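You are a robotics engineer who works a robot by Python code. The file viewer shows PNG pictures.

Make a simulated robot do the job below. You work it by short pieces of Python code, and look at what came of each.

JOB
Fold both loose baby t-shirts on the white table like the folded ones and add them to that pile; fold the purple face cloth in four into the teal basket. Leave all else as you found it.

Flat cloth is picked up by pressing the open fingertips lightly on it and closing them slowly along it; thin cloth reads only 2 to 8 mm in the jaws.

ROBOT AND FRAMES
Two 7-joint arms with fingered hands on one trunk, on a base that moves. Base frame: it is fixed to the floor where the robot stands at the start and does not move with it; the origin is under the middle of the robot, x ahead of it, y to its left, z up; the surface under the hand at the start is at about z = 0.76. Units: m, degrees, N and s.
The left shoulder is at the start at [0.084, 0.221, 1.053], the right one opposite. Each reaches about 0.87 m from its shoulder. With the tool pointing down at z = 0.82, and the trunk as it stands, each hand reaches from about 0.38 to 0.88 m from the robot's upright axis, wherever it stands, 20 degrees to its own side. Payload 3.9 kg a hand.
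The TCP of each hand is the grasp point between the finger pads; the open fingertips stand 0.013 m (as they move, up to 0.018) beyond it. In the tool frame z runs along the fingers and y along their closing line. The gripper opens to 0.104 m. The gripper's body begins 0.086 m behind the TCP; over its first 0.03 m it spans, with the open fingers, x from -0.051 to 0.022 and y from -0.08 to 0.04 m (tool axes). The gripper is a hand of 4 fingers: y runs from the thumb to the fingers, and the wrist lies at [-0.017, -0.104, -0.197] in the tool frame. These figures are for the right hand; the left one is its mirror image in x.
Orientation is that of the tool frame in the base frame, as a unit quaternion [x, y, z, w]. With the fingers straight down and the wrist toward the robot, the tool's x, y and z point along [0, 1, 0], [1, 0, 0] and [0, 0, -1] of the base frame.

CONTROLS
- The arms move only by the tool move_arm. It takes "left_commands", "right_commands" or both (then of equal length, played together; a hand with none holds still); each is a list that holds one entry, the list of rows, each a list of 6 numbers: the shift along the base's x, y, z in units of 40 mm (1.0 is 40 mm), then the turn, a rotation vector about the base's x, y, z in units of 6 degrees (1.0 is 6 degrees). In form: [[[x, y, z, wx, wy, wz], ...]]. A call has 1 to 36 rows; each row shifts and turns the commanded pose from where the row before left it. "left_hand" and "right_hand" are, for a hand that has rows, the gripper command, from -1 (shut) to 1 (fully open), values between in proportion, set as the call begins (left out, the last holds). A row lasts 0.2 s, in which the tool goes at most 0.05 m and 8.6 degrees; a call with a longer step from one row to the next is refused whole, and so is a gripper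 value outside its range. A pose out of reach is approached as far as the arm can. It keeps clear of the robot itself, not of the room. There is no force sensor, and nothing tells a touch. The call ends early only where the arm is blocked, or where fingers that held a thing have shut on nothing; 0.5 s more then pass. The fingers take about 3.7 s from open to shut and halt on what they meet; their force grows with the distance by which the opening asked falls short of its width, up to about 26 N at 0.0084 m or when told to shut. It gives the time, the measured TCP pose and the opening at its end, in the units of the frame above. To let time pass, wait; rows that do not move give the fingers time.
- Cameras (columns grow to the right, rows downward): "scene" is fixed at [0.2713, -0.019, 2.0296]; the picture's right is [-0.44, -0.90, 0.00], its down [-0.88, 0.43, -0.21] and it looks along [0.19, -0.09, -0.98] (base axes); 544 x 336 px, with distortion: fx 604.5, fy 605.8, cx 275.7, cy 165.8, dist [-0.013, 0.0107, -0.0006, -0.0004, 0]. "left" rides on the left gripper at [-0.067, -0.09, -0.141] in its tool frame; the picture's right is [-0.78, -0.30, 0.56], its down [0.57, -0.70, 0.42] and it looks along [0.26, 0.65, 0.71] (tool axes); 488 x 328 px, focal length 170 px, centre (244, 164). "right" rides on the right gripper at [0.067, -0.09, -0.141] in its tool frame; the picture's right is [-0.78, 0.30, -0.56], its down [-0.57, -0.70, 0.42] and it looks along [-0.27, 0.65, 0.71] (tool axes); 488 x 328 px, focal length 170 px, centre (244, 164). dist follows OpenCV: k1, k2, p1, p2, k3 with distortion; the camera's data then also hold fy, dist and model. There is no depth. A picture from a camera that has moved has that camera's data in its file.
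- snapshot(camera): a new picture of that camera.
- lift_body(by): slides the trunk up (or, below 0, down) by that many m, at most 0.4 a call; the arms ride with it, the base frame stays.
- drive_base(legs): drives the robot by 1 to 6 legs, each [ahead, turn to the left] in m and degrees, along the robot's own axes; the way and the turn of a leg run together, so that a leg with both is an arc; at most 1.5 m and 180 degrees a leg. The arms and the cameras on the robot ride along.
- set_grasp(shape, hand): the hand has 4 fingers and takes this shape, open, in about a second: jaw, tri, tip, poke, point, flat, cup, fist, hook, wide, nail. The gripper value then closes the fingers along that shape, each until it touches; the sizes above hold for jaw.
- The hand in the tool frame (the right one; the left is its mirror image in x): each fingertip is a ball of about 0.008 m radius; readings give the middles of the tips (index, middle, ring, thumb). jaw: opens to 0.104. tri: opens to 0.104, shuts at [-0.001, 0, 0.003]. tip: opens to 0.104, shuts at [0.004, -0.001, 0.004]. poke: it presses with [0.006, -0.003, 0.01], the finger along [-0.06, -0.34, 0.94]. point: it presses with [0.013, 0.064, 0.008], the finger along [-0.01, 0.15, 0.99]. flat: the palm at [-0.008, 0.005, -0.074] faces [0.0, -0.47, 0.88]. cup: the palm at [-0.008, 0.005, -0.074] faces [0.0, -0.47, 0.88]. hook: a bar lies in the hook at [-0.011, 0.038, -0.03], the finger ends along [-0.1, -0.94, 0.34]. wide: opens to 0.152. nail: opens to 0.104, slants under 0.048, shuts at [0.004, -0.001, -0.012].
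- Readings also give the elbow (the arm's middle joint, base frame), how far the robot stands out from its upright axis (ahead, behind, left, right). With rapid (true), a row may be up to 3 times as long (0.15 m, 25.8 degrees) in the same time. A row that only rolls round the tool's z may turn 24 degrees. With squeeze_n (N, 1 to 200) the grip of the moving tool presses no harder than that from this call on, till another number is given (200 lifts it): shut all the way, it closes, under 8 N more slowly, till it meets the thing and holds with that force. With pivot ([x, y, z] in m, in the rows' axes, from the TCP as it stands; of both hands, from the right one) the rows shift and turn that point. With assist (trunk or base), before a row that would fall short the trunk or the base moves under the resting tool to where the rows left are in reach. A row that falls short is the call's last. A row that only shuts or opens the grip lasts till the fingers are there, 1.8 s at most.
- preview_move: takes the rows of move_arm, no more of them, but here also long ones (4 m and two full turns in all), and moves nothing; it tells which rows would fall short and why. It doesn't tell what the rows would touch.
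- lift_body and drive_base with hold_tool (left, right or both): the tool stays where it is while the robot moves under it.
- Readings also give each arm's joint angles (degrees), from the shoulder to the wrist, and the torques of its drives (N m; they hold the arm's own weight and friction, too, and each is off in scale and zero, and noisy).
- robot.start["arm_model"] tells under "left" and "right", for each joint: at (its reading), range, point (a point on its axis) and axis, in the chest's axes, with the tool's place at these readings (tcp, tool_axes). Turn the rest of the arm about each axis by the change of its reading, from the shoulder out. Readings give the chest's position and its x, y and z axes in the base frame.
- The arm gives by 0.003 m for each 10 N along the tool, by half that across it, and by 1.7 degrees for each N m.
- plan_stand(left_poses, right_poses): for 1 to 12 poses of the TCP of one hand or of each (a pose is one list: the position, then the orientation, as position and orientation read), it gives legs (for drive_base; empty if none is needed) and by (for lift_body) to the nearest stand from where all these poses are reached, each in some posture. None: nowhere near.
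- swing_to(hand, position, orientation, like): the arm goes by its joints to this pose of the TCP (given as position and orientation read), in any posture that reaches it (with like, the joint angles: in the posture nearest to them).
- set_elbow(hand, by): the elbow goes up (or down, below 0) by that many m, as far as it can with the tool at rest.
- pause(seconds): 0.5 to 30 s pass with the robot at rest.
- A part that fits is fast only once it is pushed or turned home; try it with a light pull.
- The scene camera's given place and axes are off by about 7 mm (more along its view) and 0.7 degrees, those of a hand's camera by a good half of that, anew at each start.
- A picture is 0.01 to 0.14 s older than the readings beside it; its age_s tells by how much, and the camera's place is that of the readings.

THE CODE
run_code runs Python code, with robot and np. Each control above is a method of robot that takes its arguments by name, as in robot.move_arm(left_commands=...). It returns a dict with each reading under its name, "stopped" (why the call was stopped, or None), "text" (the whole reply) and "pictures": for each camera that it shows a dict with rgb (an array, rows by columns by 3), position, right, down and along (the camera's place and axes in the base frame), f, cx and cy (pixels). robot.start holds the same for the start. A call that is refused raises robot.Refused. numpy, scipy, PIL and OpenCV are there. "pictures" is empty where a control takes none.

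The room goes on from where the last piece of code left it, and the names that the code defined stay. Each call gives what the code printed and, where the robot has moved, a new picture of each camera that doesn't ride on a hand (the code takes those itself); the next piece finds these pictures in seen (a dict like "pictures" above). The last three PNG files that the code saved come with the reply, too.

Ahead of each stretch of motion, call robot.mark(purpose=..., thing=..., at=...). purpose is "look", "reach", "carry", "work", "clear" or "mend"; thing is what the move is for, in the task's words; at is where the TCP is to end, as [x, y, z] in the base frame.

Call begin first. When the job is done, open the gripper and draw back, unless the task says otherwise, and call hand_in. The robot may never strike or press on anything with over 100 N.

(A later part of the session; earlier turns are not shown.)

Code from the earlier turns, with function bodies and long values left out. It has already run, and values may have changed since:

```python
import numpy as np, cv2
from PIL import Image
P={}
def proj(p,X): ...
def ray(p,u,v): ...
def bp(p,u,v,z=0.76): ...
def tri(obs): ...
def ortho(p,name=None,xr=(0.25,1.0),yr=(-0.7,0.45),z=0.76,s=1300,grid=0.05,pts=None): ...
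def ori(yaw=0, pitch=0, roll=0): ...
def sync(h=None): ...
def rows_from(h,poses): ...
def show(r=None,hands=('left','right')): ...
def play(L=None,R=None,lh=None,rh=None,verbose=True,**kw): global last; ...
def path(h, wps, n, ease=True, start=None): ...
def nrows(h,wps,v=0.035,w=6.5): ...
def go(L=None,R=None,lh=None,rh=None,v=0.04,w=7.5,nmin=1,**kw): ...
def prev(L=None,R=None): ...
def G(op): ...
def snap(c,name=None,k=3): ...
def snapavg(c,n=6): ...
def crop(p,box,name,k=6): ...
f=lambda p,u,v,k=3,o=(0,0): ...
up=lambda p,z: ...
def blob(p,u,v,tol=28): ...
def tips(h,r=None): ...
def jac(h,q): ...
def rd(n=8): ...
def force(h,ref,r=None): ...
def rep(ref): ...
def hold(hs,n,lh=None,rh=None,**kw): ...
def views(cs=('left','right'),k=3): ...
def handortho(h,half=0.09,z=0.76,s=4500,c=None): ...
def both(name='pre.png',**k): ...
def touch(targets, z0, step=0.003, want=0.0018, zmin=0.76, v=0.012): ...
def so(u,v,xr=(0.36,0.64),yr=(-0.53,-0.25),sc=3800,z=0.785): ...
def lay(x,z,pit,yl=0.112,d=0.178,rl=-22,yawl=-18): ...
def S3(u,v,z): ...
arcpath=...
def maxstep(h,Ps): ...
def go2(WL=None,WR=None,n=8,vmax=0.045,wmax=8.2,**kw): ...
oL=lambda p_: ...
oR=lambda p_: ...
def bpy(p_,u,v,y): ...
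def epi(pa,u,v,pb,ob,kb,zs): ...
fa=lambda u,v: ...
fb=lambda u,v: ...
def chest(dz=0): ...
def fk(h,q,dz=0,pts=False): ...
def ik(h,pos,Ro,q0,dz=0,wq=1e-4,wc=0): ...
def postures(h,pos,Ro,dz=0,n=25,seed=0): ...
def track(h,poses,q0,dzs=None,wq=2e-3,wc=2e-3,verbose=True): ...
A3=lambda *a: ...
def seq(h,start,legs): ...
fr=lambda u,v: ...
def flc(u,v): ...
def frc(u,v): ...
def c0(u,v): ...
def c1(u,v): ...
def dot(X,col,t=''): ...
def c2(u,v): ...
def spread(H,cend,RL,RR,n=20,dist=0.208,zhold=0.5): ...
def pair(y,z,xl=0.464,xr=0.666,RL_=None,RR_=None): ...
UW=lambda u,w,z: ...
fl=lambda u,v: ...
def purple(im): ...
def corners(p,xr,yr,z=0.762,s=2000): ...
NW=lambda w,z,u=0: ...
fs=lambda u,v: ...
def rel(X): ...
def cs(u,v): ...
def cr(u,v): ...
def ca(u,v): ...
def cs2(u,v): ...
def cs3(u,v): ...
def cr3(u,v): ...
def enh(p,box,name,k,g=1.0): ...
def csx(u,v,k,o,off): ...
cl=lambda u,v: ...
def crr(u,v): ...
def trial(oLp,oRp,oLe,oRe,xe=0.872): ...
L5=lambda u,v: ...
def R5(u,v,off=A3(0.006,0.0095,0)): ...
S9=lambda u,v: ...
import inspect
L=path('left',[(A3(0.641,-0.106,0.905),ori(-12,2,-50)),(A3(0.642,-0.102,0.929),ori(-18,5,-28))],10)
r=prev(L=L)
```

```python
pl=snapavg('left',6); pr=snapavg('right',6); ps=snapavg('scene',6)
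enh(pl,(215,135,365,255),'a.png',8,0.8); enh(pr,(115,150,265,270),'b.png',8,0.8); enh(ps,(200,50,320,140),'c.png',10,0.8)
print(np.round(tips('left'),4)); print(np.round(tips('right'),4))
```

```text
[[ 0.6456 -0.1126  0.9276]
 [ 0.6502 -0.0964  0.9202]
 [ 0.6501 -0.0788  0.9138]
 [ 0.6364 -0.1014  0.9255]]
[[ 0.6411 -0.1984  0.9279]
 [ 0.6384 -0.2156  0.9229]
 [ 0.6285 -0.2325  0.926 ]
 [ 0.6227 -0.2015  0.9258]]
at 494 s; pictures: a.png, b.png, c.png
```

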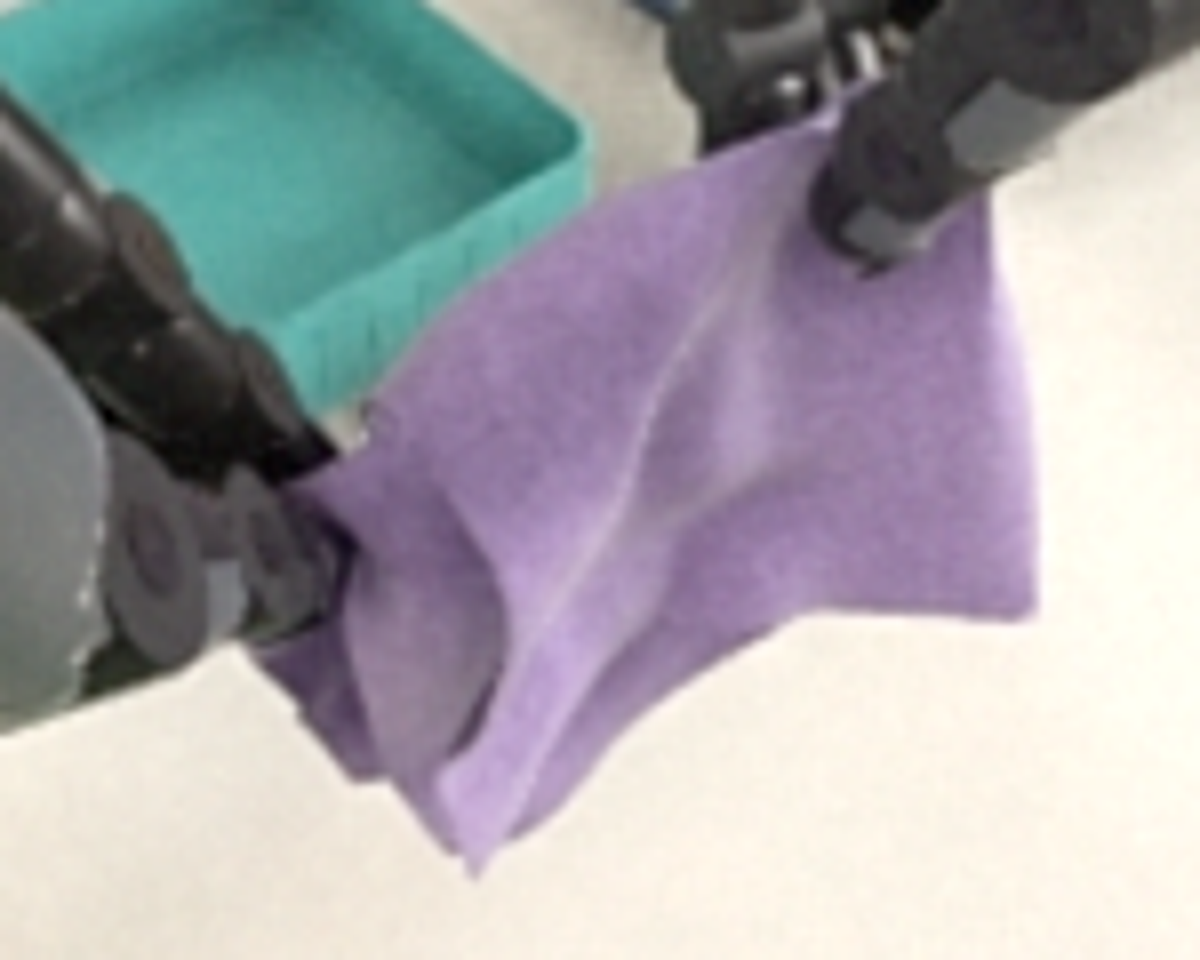

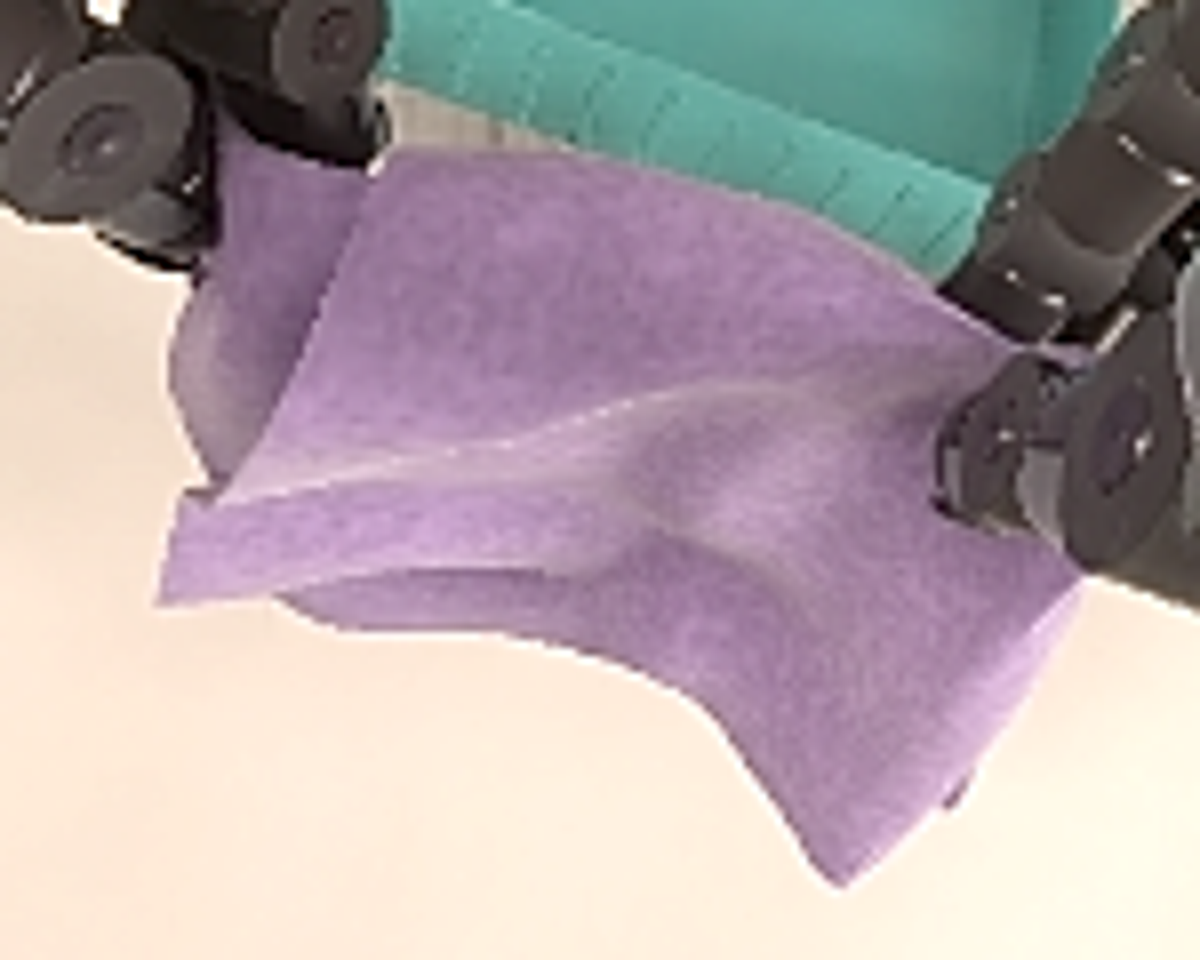

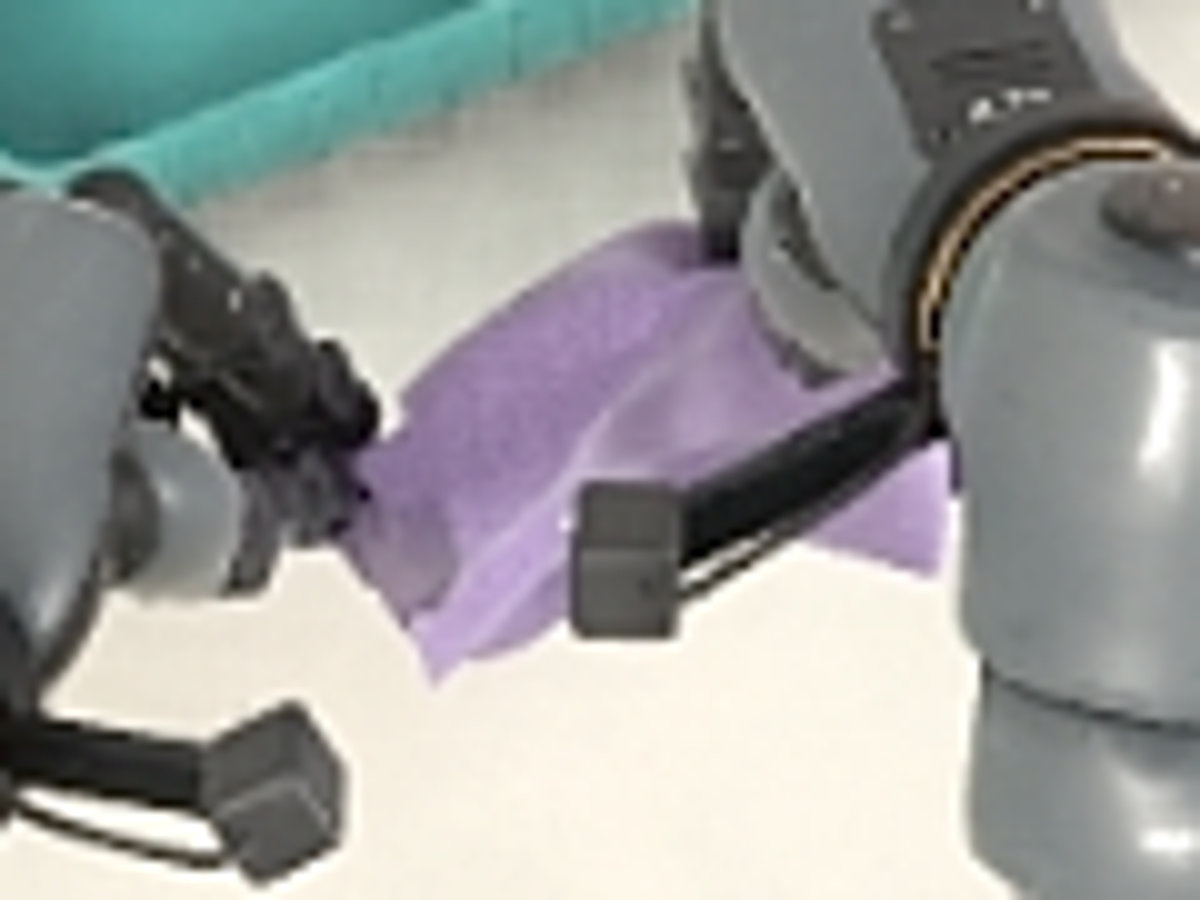

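```python
pl2=dict(pl); pl2['position']=np.array(pl['position'])-[0.006,0.0095,0]
ps2=dict(ps); ps2['position']=np.array(ps['position'])-[0.0105,0.0025,0]
a=lambda u,v:f(pl2,u,v,8,(215,135)); b=lambda u,v:f(pr,u,v,8,(115,150)); c=lambda u,v:f(ps2,u,v,10,(200,50))
for n,o in dict(A=[a(475,878),b(160,603)],A3=[a(475,878),b(160,603),c(435,685)],B=[a(1033,615),b(843,885)],B3=[a(1033,615),b(843,885),c(935,572)],C=[a(372,410),b(385,155)],D=[a(440,775),b(185,492)],E=[a(810,612),b(690,695)],F=[a(660,520),b(650,520)],G=[a(500,845),b(340,630)],H=[a(345,620),b(170,360)],I=[a(285,488),b(222,115)]).items():
    X,e=tri(o); print(n,np.round(X,3),e)
```

```text
A [ 0.596 -0.116  0.888] [array([-1.6, -1.9]), array([-0.8,  2.8])]
A3 [ 0.596 -0.115  0.884] [array([-2.1,  0.3]), array([-2.2,  3.9]), array([ 0.6, -1.7])]
B [ 0.579 -0.204  0.885] [array([-1.8, -1.3]), array([-0.1,  2.5])]
B3 [ 0.58  -0.213  0.866] [array([-1.4,  1.5]), array([2. , 4.2]), array([-1.1, -1.7])]
C [ 0.622 -0.125  0.955] [array([-1.4, -1.7]), array([-0.6,  2.6])]
D [ 0.602 -0.116  0.909] [array([-1.7, -2. ]), array([-0.9,  3. ])]
E [ 0.597 -0.178  0.889] [array([-1.8, -1.6]), array([-0.3,  2.6])]
F [ 0.614 -0.165  0.903] [array([-1. , -0.9]), array([-0.2,  1.5])]
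G [ 0.613 -0.135  0.83 ] [array([-0.4, -0.5]), array([-0.1,  0.7])]
H [ 0.609 -0.112  0.936] [array([0.9, 0.9]), array([ 0.2, -1.5])]
I [ 0.62  -0.111  0.956] [array([-1.9, -2.5]), array([-1.1,  3.7])]
at 494 s; pictures: none, as the robot has not moved
```

```python
def fingerpts(h,pos,R,op=0.0):
    s=1 if h=='left' else -1
    T=np.array([[0.030,0.008+op/2,0],[0.034,0.022+op/2,-0.02],[0.037,0.035+op/3,-0.045],[0.04,0.04,-0.08],[-0.007,0.008+op/2,0.004],[-0.012,0.035+op/3,-0.045],[0,-0.009-op/2,0.003],[0,-0.03-op/2,-0.03],[0,-0.05,-0.06]])*[s,1,1]
    return R.apply(T)+pos-(np.array([0.006,0.0095,0]) if h=='left' else 0)
for o in (ori(-30,24,-14),ori(-20,20,-20),ori(-15,20,-24)):
    print(np.round(fingerpts('left',A3(0.872,-0.132,0.792),o),3).tolist())
for o in (ori(10,18,8),ori(2,16,6)):
    print(np.round(fingerpts('right',A3(0.867,-0.24,0.79),o),3).tolist())
def plan(yl,yr,rl,rr):
    WL=[(A3(0.69,-0.112,0.912),ori(yl,6,-24)),(A3(0.745,-0.124,0.897),ori(yl,8,rl)),(A3(0.79,-0.128,0.862),ori(yl,12,rl)),(A3(0.825,-0.130,0.826),ori(yl,16,rl)),(A3(0.853,-0.131,0.803),ori(yl,19,rl)),(A3(0.874,-0.132,0.793),ori(yl,22,rl))]
    WR=[(A3(0.682,-0.219,0.908),ori(-5,4,8)),(A3(0.736,-0.232,0.892),ori(yr,6,rr)),(A3(0.781,-0.236,0.858),ori(yr,9,rr)),(A3(0.816,-0.238,0.822),ori(yr,12,rr)),(A3(0.844,-0.239,0.80),ori(yr,15,rr)),(A3(0.865,-0.240,0.79),ori(yr,17,rr))]
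    return WL,WR
WL,WR=plan(-20,2,-20,7)
L=path('left',WL,30);R=path('right',WR,30)
r=prev(L,R)
```

```text
[[0.887, -0.119, 0.788], [0.896, -0.113, 0.81], [0.902, -0.106, 0.837], [0.9, -0.091, 0.869], [0.87, -0.152, 0.793], [0.879, -0.147, 0.849], [0.859, -0.139, 0.786], [0.834, -0.119, 0.807], [0.809, -0.099, 0.825]]
[[0.883, -0.117, 0.784], [0.893, -0.108, 0.805], [0.901, -0.097, 0.83], [0.899, -0.081, 0.862], [0.872, -0.151, 0.793], [0.885, -0.141, 0.847], [0.858, -0.141, 0.786], [0.832, -0.123, 0.809], [0.807, -0.106, 0.829]]
[[0.881, -0.116, 0.782], [0.89, -0.105, 0.802], [0.897, -0.092, 0.827], [0.895, -0.074, 0.857], [0.873, -0.15, 0.794], [0.886, -0.135, 0.846], [0.858, -0.142, 0.787], [0.831, -0.125, 0.808], [0.805, -0.109, 0.828]]
[[0.88, -0.268, 0.788], [0.888, -0.274, 0.811], [0.894, -0.28, 0.838], [0.889, -0.289, 0.872], [0.874, -0.231, 0.79], [0.885, -0.232, 0.845], [0.859, -0.241, 0.784], [0.83, -0.249, 0.809], [0.803, -0.257, 0.831]]
[[0.876, -0.27, 0.789], [0.884, -0.276, 0.812], [0.89, -0.282, 0.839], [0.885, -0.288, 0.873], [0.876, -0.233, 0.789], [0.888, -0.233, 0.844], [0.859, -0.24, 0.785], [0.83, -0.243, 0.81], [0.803, -0.247, 0.834]]
every row is in reach
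left fingertips at the last pose, as now bent (base frame): [[0.878, -0.141, 0.792], [0.883, -0.125, 0.787], [0.883, -0.107, 0.781], [0.869, -0.131, 0.787]]
right fingertips at the last pose, as now bent (base frame): [[0.869, -0.232, 0.789], [0.873, -0.25, 0.785], [0.867, -0.268, 0.788], [0.853, -0.24, 0.784]]
at 494 s; pictures: scene
```

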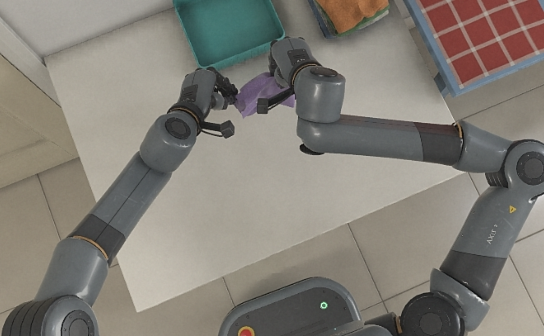

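```python
WL,WR=plan(-20,2,-18,4)
WL=[(p+[0,0.003,0],o) for p,o in WL]; WR=[(p+[0,0.003,0],o) for p,o in WR]
L=path('left',WL,30);R=path('right',WR,30)
r=prev(L,R)
if 'every row is in reach' in r['text']:
    L=arcpath('left',WL[:3],15);R=arcpath('right',WR[:3],15)
    print([round(float(np.linalg.norm(l[0]-[0.006,0.0095,0]-r_[0])),3) for l,r_ in zip(L,R)])
    robot.mark(purpose='carry',thing='purple face cloth',at=[0.865,-0.237,0.79])
    play(L,R)
    views()
```

```text
every row is in reach
left fingertips at the last pose, as now bent (base frame): [[0.879, -0.138, 0.792], [0.883, -0.122, 0.787], [0.884, -0.103, 0.782], [0.87, -0.128, 0.787]]
right fingertips at the last pose, as now bent (base frame): [[0.869, -0.229, 0.789], [0.872, -0.247, 0.786], [0.866, -0.266, 0.789], [0.853, -0.238, 0.784]]
[0.094, 0.095, 0.096, 0.097, 0.097, 0.098, 0.098, 0.099, 0.099, 0.099, 0.099, 0.099, 0.099, 0.099, 0.099]
t 497.9 stopped None
  left [ 0.7902 -0.1249  0.8611] err mm [ 0.2  0.1 -0.9] deg [ 0.   0.5 -0.5] open 0.0 q [117.0, 27.2, -142.5, 67.8, 21.9, 6.9, 153.0] tq [19.58, 7.87, 2.99, -7.84, 0.6, -0.73, -0.13] elb [0.4151, 0.173, 1.153]
  right [ 0.7803 -0.2325  0.8588] err mm [-0.7  0.5  0.8] deg [-0.1  0.2 -0.1] open 0.0 q [73.2, 55.4, -67.5, 86.3, 57.3, -52.4, 51.0] tq [20.6, 6.02, 14.15, -0.11, -1.73, 0.77, -0.01] elb [0.3331, -0.4221, 1.013]
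at 498 s; pictures: scene, left.png, right.png
```

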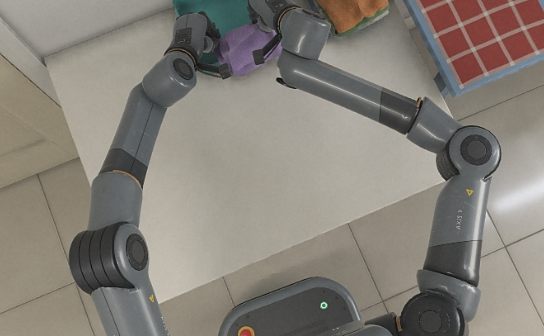

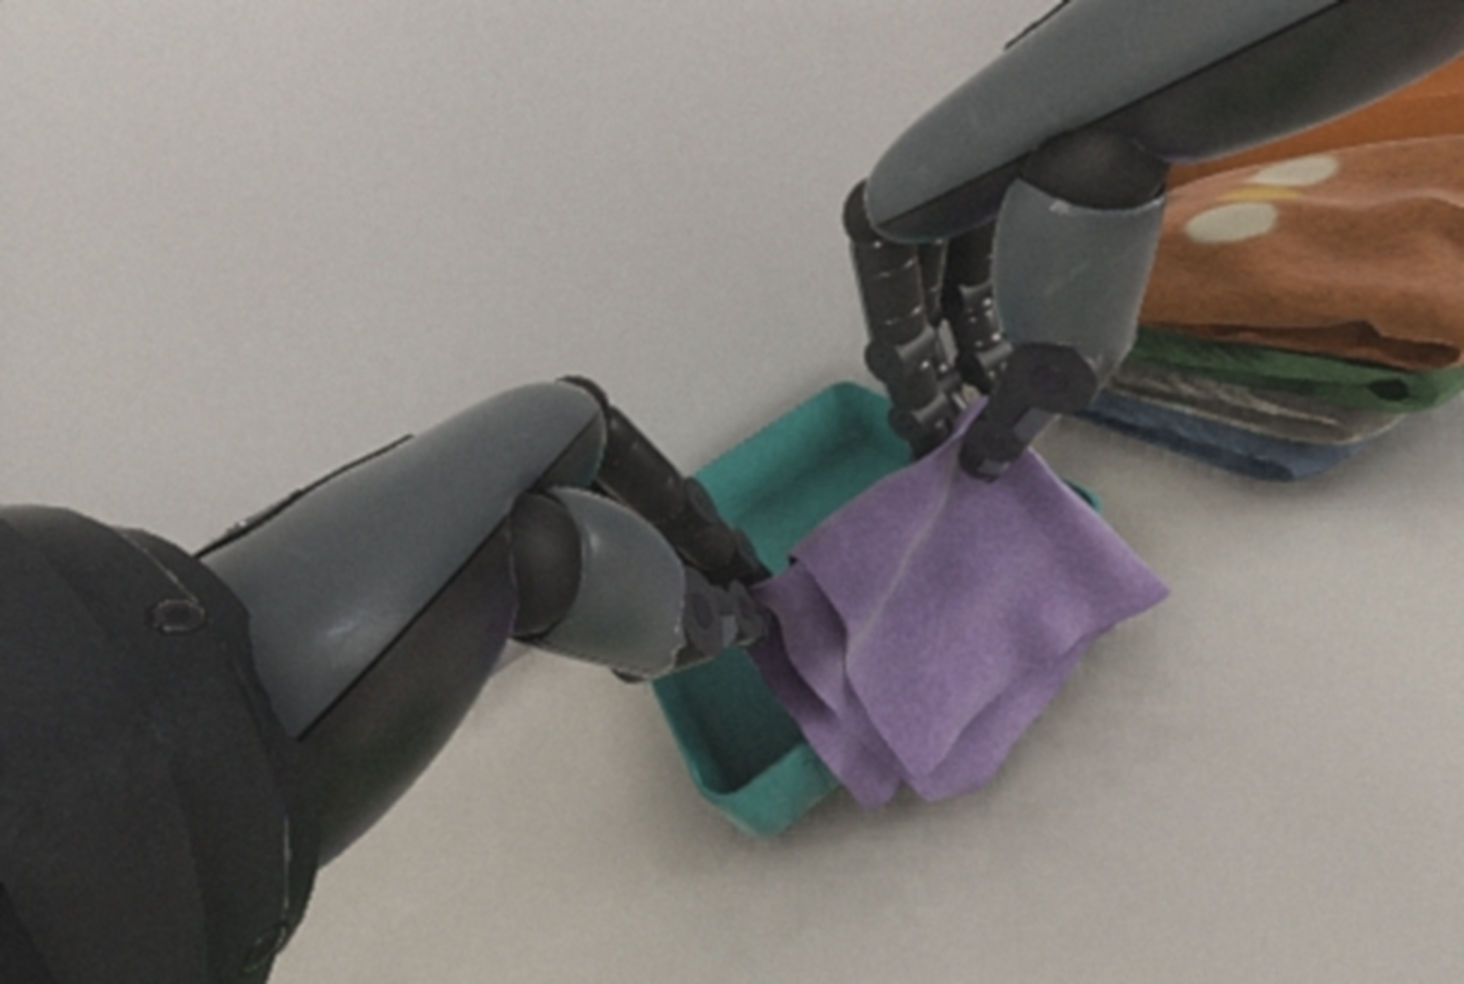

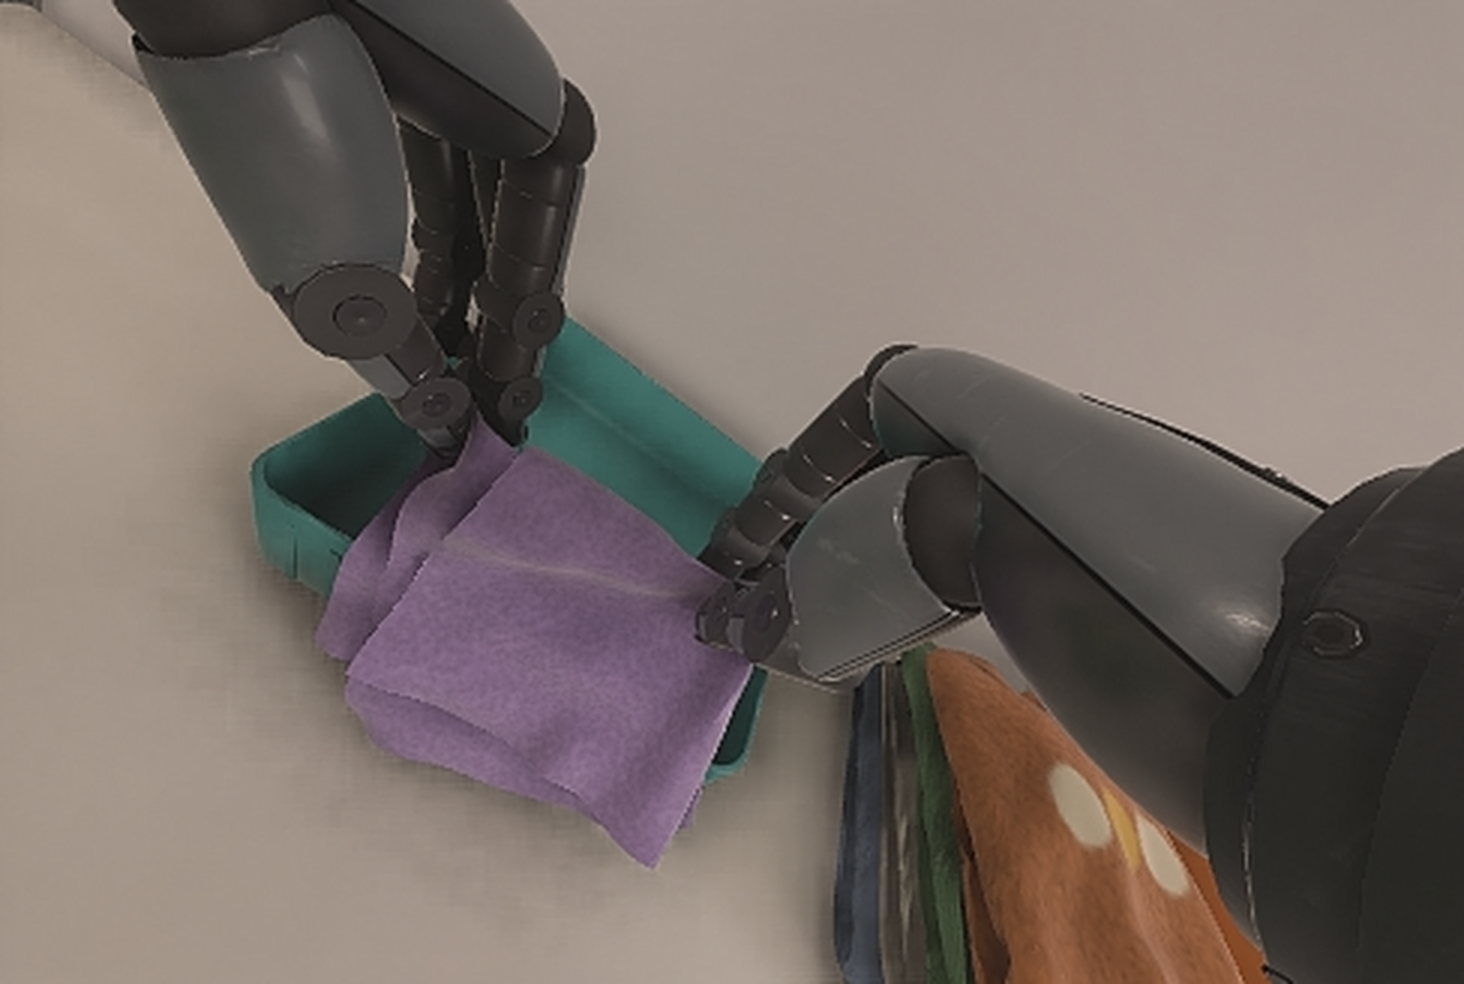

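```python
pr=P['right'];pl=P['left']
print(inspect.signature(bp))
for n,(u,v) in dict(nl=(253,466),nr=(742,770),fl=(565,318)).items():
    _,uu,vv=f(pr,u,v); print('R',n,np.round(bp(pr,uu,vv,0.807),3))
for n,(u,v) in dict(nl=(712,800),nr=(1102,500),fr=(842,382)).items():
    _,uu,vv=f(pl,u,v); print('L',n,np.round(bp(pl,uu,vv,0.807),3))
a=lambda u,v:f(pl,u,v); b=lambda u,v:f(pr,u,v)
for n,o in dict(nl=[a(712,800),b(253,466)],B=[a(1168,592),b(655,866)],C=[a(790,556),b(524,448)],A=[a(918,782),b(346,676)],T=[a(872,808),b(314,643)]).items():
    X,e=tri(o); print(n,np.round(X,3),e)
```

```text
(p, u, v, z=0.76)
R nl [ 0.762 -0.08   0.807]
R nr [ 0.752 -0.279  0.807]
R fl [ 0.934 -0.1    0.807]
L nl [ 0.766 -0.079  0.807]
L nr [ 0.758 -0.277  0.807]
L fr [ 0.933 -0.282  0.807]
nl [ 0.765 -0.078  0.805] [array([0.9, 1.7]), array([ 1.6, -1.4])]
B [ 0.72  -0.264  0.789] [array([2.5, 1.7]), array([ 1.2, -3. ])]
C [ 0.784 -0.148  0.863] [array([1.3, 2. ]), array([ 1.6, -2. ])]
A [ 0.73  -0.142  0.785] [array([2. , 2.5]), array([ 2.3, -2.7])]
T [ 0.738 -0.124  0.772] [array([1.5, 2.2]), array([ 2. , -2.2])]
at 498 s; pictures: none, as the robot has not moved
```

```python
WL2=[(A3(0.823,-0.130,0.828),ori(-20,16,-17)),(A3(0.851,-0.133,0.803),ori(-21,19,-16)),(A3(0.875,-0.134,0.791),ori(-22,22,-16))]
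WR2=[(A3(0.815,-0.235,0.824),ori(2,12,4)),(A3(0.843,-0.237,0.800),ori(3,15,4)),(A3(0.867,-0.237,0.789),ori(4,17,4))]
L=arcpath('left',WL2,14);R=arcpath('right',WR2,14)
r=prev(L,R)
if 'every row is in reach' in r['text']:
    robot.mark(purpose='carry',thing='purple face cloth',at=[0.867,-0.237,0.789])
    play(L,R)
    views()
```

```text
every row is in reach
left fingertips at the last pose, as now bent (base frame): [[0.879, -0.143, 0.79], [0.885, -0.127, 0.785], [0.886, -0.108, 0.781], [0.871, -0.133, 0.785]]
right fingertips at the last pose, as now bent (base frame): [[0.871, -0.229, 0.787], [0.875, -0.247, 0.785], [0.869, -0.266, 0.788], [0.856, -0.238, 0.783]]
t 501.3 stopped None
  left [ 0.8757 -0.134   0.7898] err mm [ 0.7  0.  -1.2] deg [0.5 0.4 0.1] open 0.0 q [91.3, 11.6, -138.5, 26.9, 26.1, 9.4, 141.4] tq [21.06, 6.83, 2.04, -8.11, 0.73, -0.54, -0.09] elb [0.4329, 0.1341, 0.9981]
  right [ 0.8663 -0.237   0.7904] err mm [-0.7  0.   1.4] deg [-0.2 -0.  -0.1] open 0.0 q [72.2, 39.0, -72.1, 58.0, 52.9, -32.8, 44.5] tq [22.25, 6.87, 11.12, 0.9, -1.54, 1.03, 0.04] elb [0.37, -0.357, 0.9718]
at 501 s; pictures: scene, left.png, right.png
```

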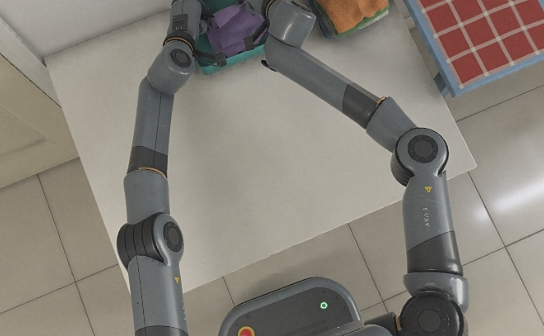

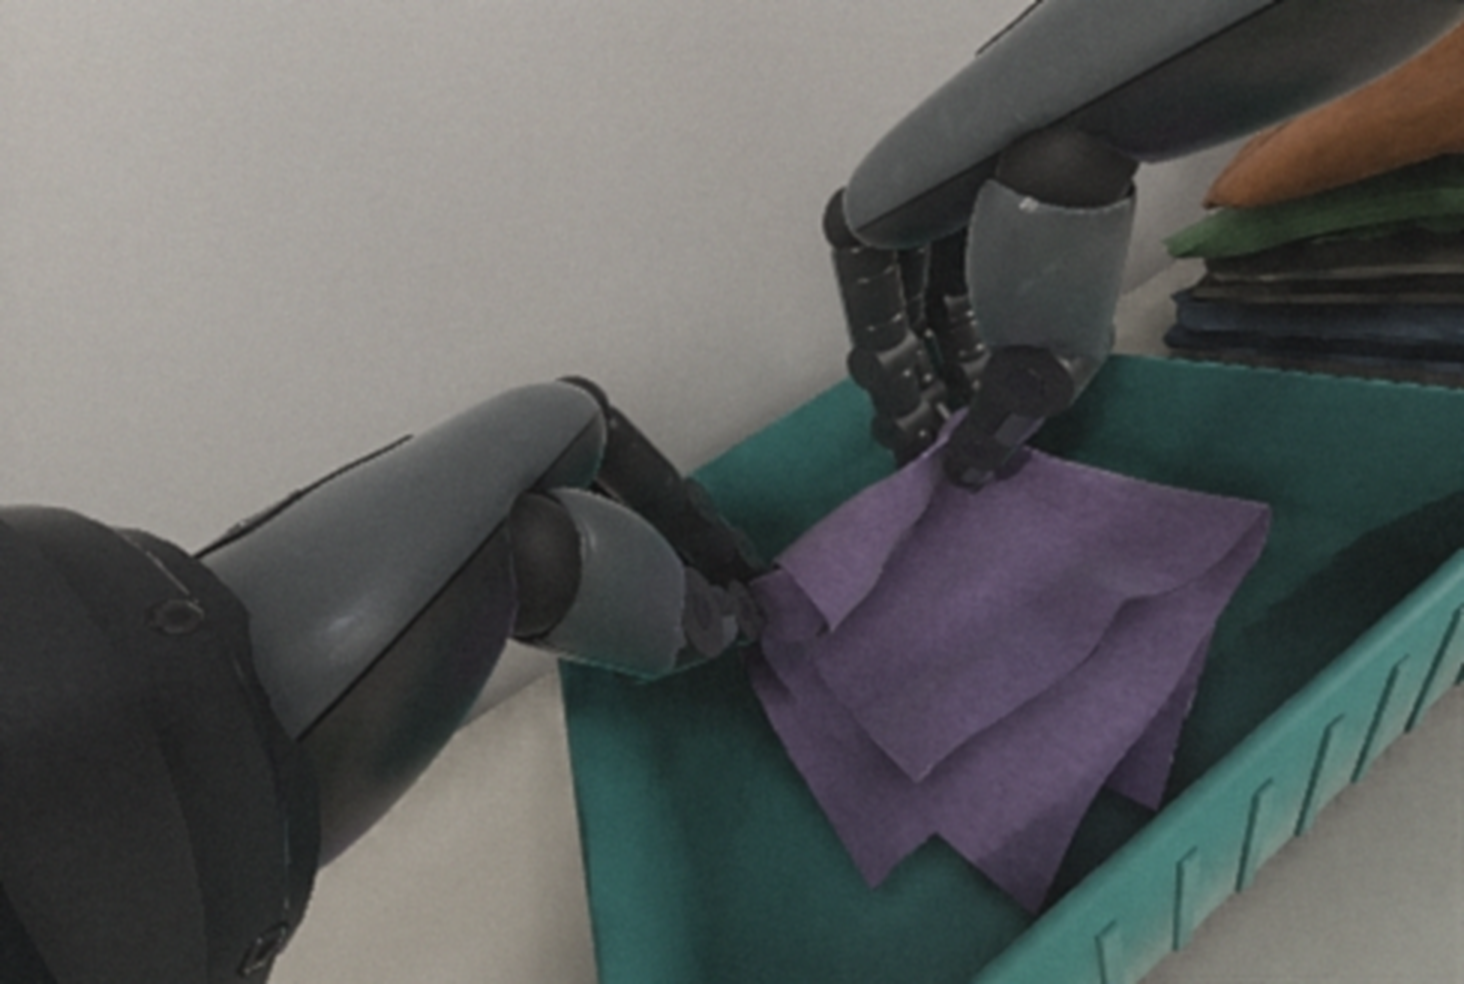

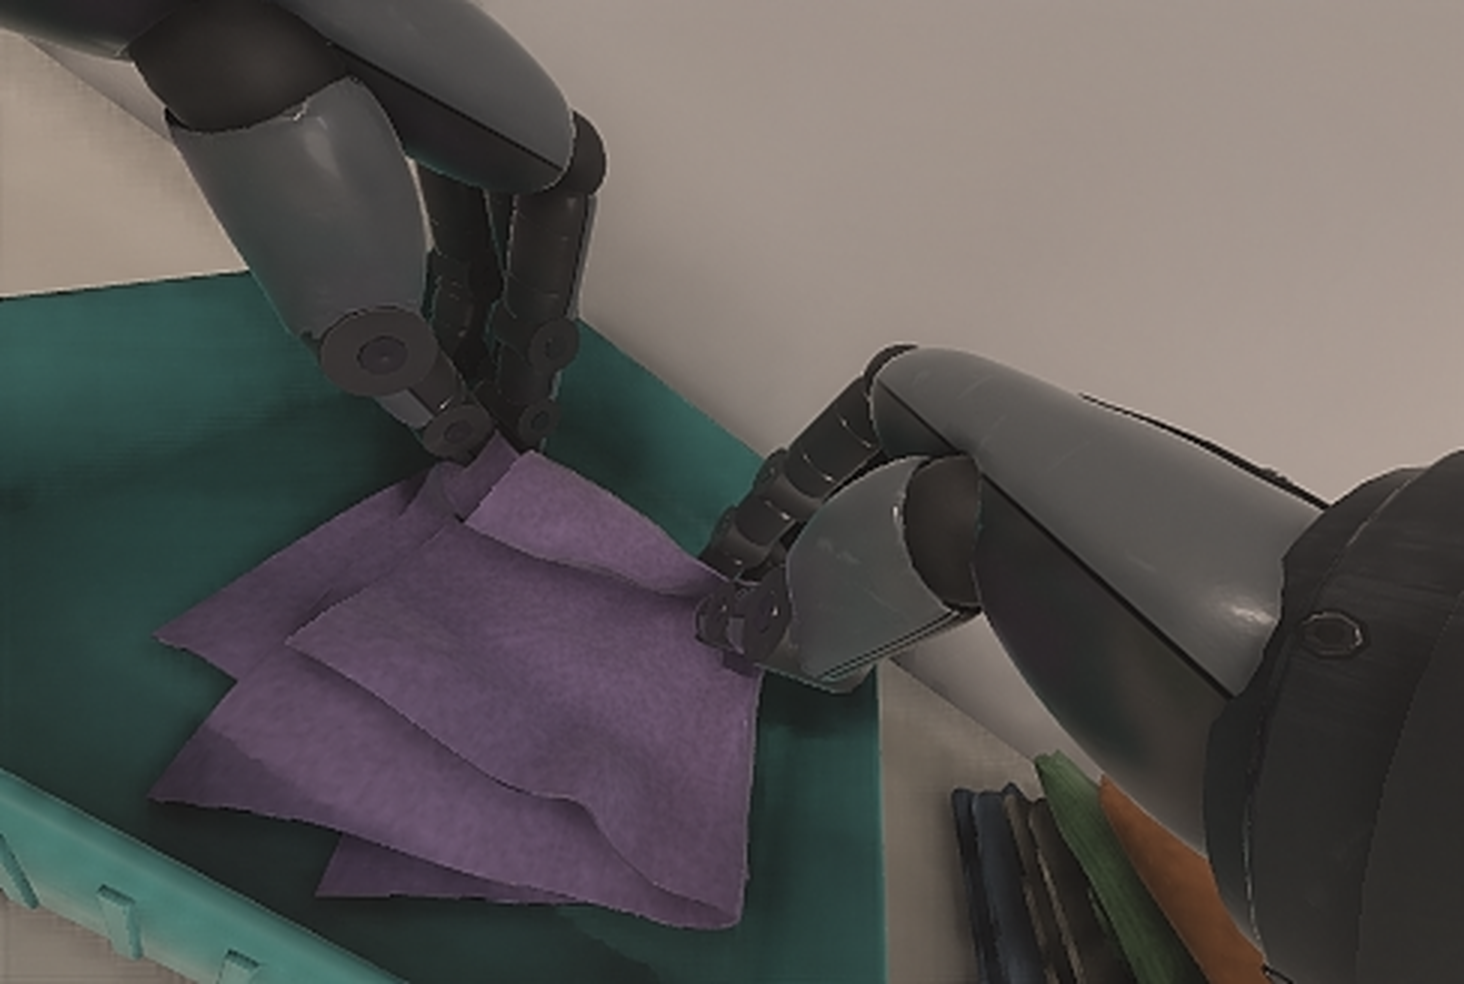

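```python
pl=snapavg('left',6); pr=snapavg('right',6); ps=snapavg('scene',6)
a=lambda u,v:f(pl,u,v); b=lambda u,v:f(pr,u,v)
for n,o in dict(c1=[a(918,780),b(287,641)],c2=[a(1035,912),b(150,796)],c3=[a(873,887),b(153,637)],c4=[a(1158,808),b(316,893)],B=[a(1268,508),b(738,920)],C=[a(778,566),b(530,452)],K=[a(832,628),b(466,521)]).items():
    X,e=tri(o); print(n,np.round(X,3),e,'floor',np.round(bp(*o[0],0.765),3),np.round(bp(*o[1],0.765),3))
def oe(p,name):
    im=ortho(p,None,xr=(0.72,0.95),yr=(-0.31,-0.06),z=0.767,s=4000,grid=0.02)
    a_=np.asarray(im).astype(float); Image.fromarray(np.clip((a_/255)**0.75*290,0,255).astype(np.uint8)).save(name)
oe(pl,'a.png');oe(pr,'b.png');oe(ps,'c.png')
```

```text
c1 [ 0.8   -0.143  0.767] [array([3.1, 3.5]), array([ 3.3, -3.8])] floor [ 0.804 -0.144  0.765] [ 0.797 -0.143  0.765]
c2 [ 0.771 -0.146  0.754] [array([4.9, 5.2]), array([ 5.5, -6. ])] floor [ 0.771 -0.144  0.765] [ 0.765 -0.149  0.765]
c3 [ 0.794 -0.12   0.754] [array([3.4, 4.5]), array([ 4.5, -4.4])] floor [ 0.793 -0.12   0.765] [ 0.786 -0.126  0.765]
c4 [ 0.768 -0.182  0.756] [array([6.3, 4.7]), array([ 4.6, -7.2])] floor [ 0.77  -0.178  0.765] [ 0.763 -0.182  0.765]
B [ 0.793 -0.272  0.767] [array([5.9, 2.3]), array([ 1.3, -6.2])] floor [ 0.799 -0.275  0.765] [ 0.79  -0.273  0.765]
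C [ 0.874 -0.153  0.788] [array([0.8, 1.1]), array([ 0.8, -1.2])] floor [ 0.905 -0.16   0.765] [ 0.899 -0.147  0.765]
K [ 0.845 -0.153  0.778] [array([1.6, 1.9]), array([ 1.5, -2.1])] floor [ 0.86  -0.157  0.765] [ 0.853 -0.15   0.765]
at 501 s; pictures: a.png, b.png, c.png
```

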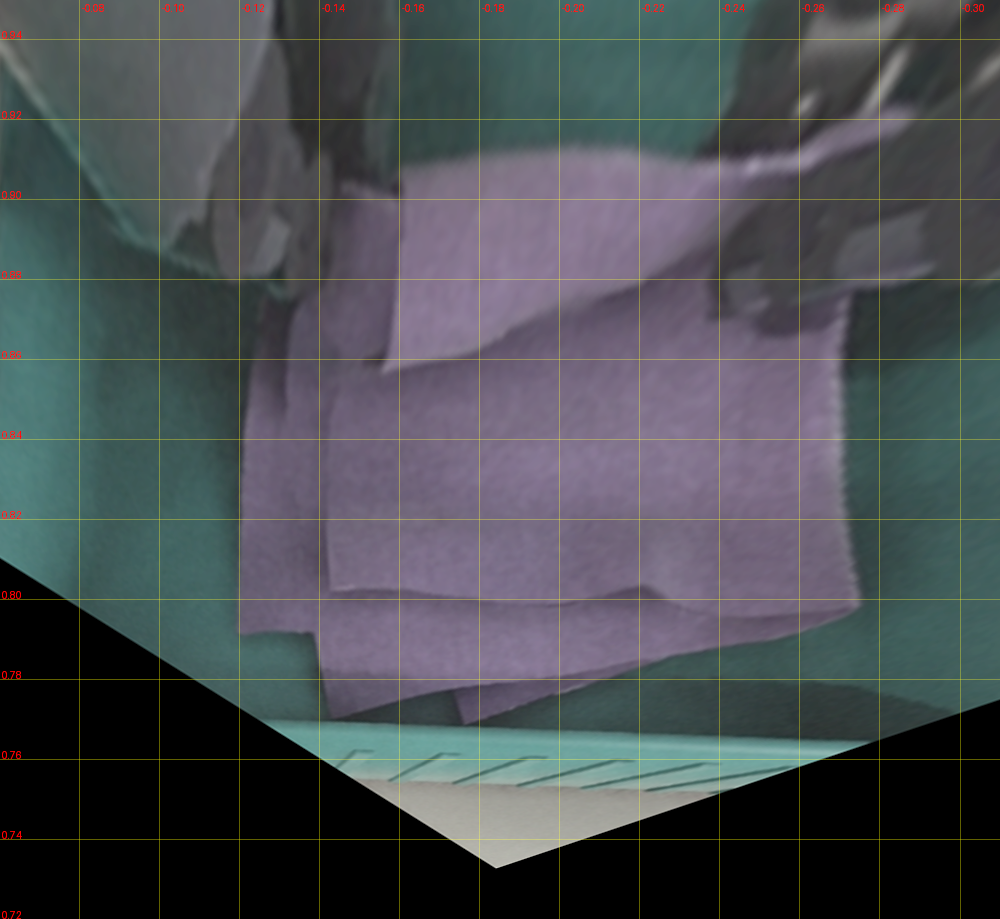

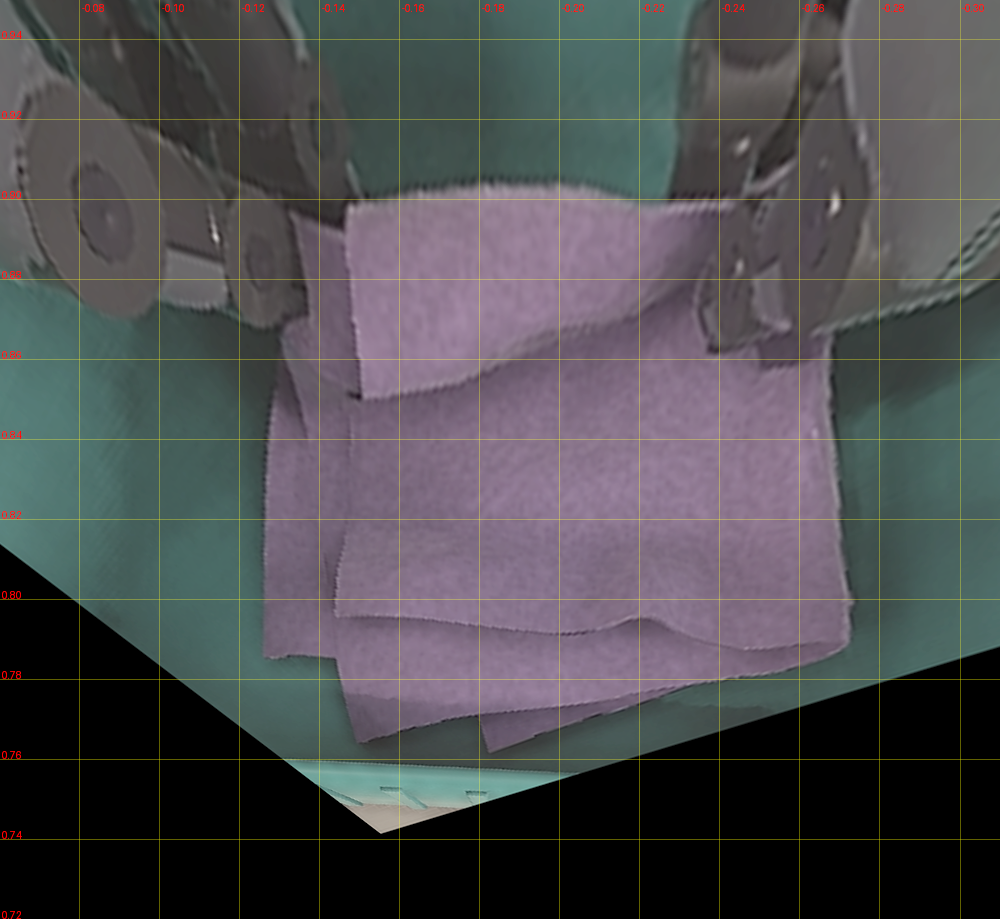

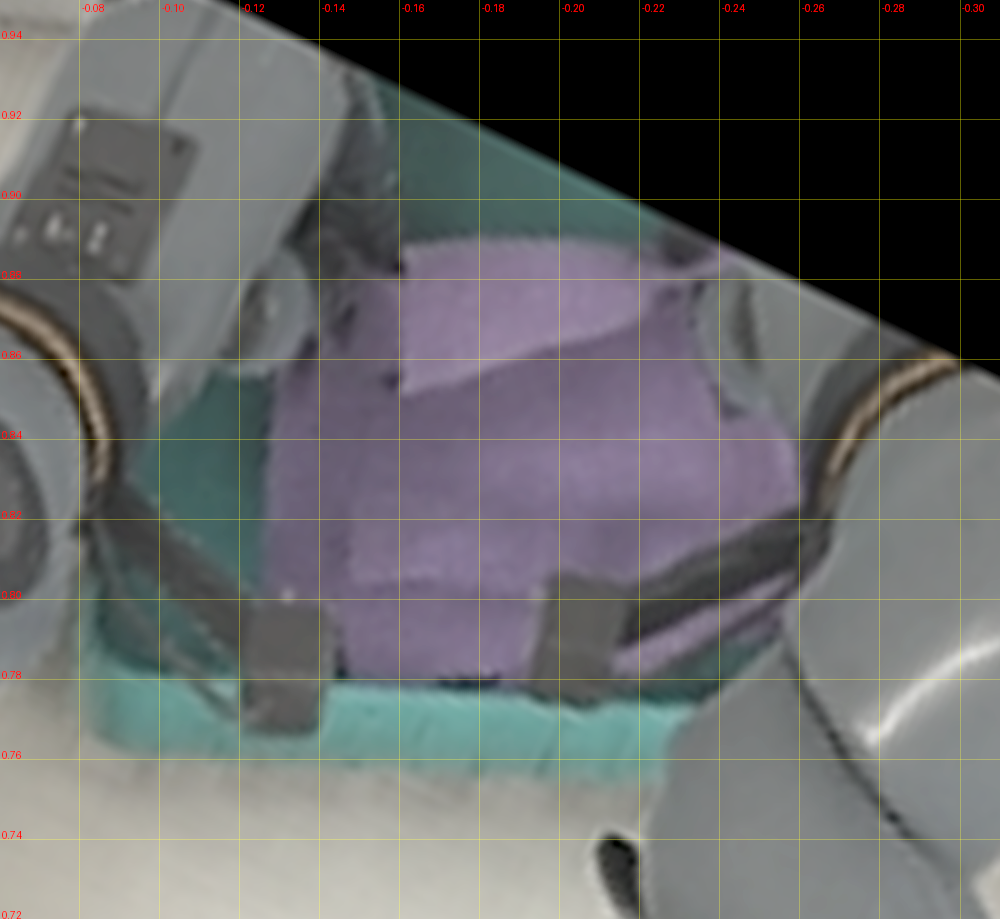

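```python
def both(W):
    # W: (centre x, centre y, z, pitch)
    WL=[(A3(x+0.004,y+0.0515,z+0.001),ori(-22,p+4,-17)) for x,y,z,p in W]
    WR=[(A3(x-0.004,y-0.0515,z-0.001),ori(4,p,5)) for x,y,z,p in W]
    return WL,WR
W1=[(0.855,-0.185,0.835,15),(0.825,-0.183,0.90,12),(0.80,-0.13,0.945,10),(0.80,-0.03,0.935,10),(0.80,0.025,0.895,12),(0.775,0.03,0.872,15)]
W2=[(0.735,0.03,0.858,18),(0.695,0.03,0.835,21),(0.66,0.03,0.808,24),(0.63,0.03,0.79,26),(0.60,0.03,0.783,26)]
WL,WR=both(W1+W2)
L=path('left',WL,36);R=path('right',WR,36)
r=prev(L,R)
ortho(snapavg('scene',2),'a.png',xr=(0.3,0.98),yr=(-0.6,0.45))
```

```text
every row is in reach
left fingertips at the last pose, as now bent (base frame): [[0.608, 0.072, 0.783], [0.614, 0.089, 0.779], [0.615, 0.107, 0.774], [0.601, 0.082, 0.777]]
right fingertips at the last pose, as now bent (base frame): [[0.6, -0.014, 0.781], [0.605, -0.032, 0.779], [0.598, -0.05, 0.781], [0.586, -0.022, 0.775]]
at 501 s; pictures: scene, a.png
```

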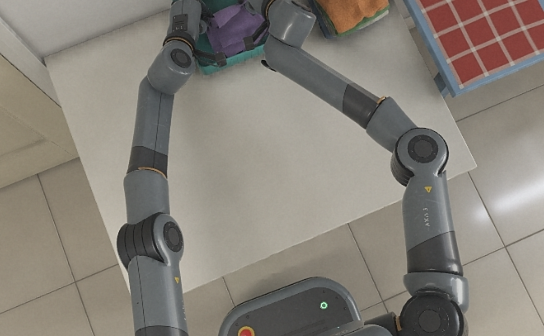

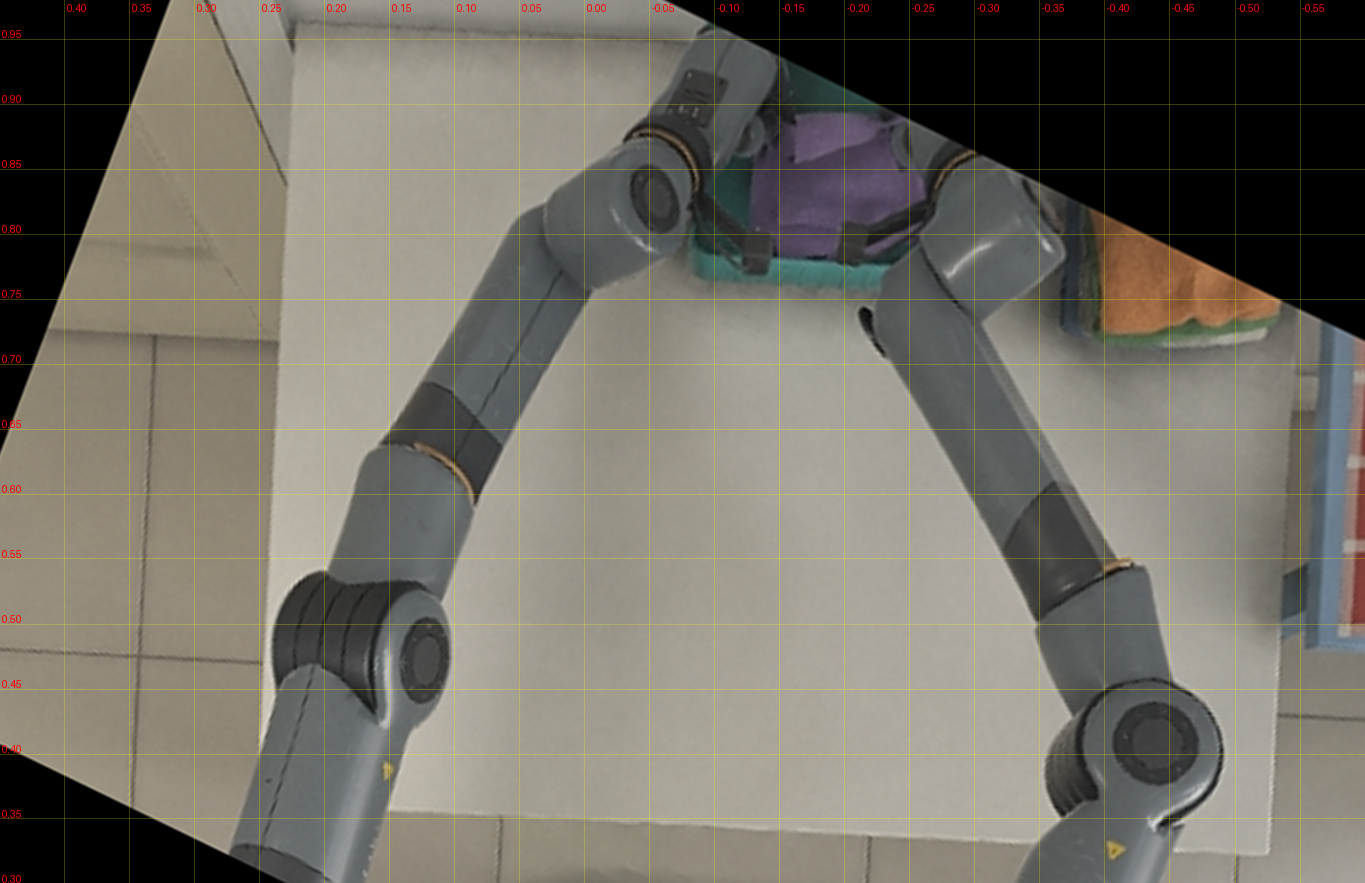

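```python
W1=[(0.857,-0.185,0.835,15),(0.828,-0.183,0.90,12),(0.81,-0.13,0.945,10),(0.815,-0.035,0.935,10),(0.815,0.022,0.895,12),(0.785,0.03,0.872,15),(0.735,0.03,0.86,18)]
WL,WR=both(W1)
L=path('left',WL,26);R=path('right',WR,26)
r=prev(L,R)
if 'every row is in reach' in r['text']:
    robot.mark(purpose='mend',thing='purple face cloth',at=[0.596,-0.02,0.782])
    play(L,R)
    views()
```

```text
every row is in reach
left fingertips at the last pose, as now bent (base frame): [[0.743, 0.072, 0.859], [0.749, 0.089, 0.855], [0.75, 0.107, 0.851], [0.735, 0.083, 0.855]]
right fingertips at the last pose, as now bent (base frame): [[0.735, -0.014, 0.858], [0.739, -0.031, 0.855], [0.733, -0.05, 0.857], [0.72, -0.023, 0.853]]
t 507.0 stopped None
  left [0.7393 0.0819 0.8601] err mm [ 0.3  0.4 -0.9] deg [0.3 0.1 0.1] open 0.0 q [100.2, 74.8, -119.3, 101.1, 1.3, -7.4, 128.9] tq [15.75, 3.24, 7.7, -3.79, 0.19, -0.33, -0.08] elb [0.3459, 0.3982, 1.1161]
  right [ 0.7304 -0.0211  0.8601] err mm [-0.6  0.4  1.1] deg [-0.1  0.1 -0.2] open 0.0 q [78.7, 39.9, -76.6, 96.6, 32.4, -61.6, 83.1] tq [19.72, 4.03, 14.53, 0.09, -1.75, 0.44, -0.02] elb [0.3771, -0.352, 1.0039]
at 507 s; pictures: scene, left.png, right.png
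```

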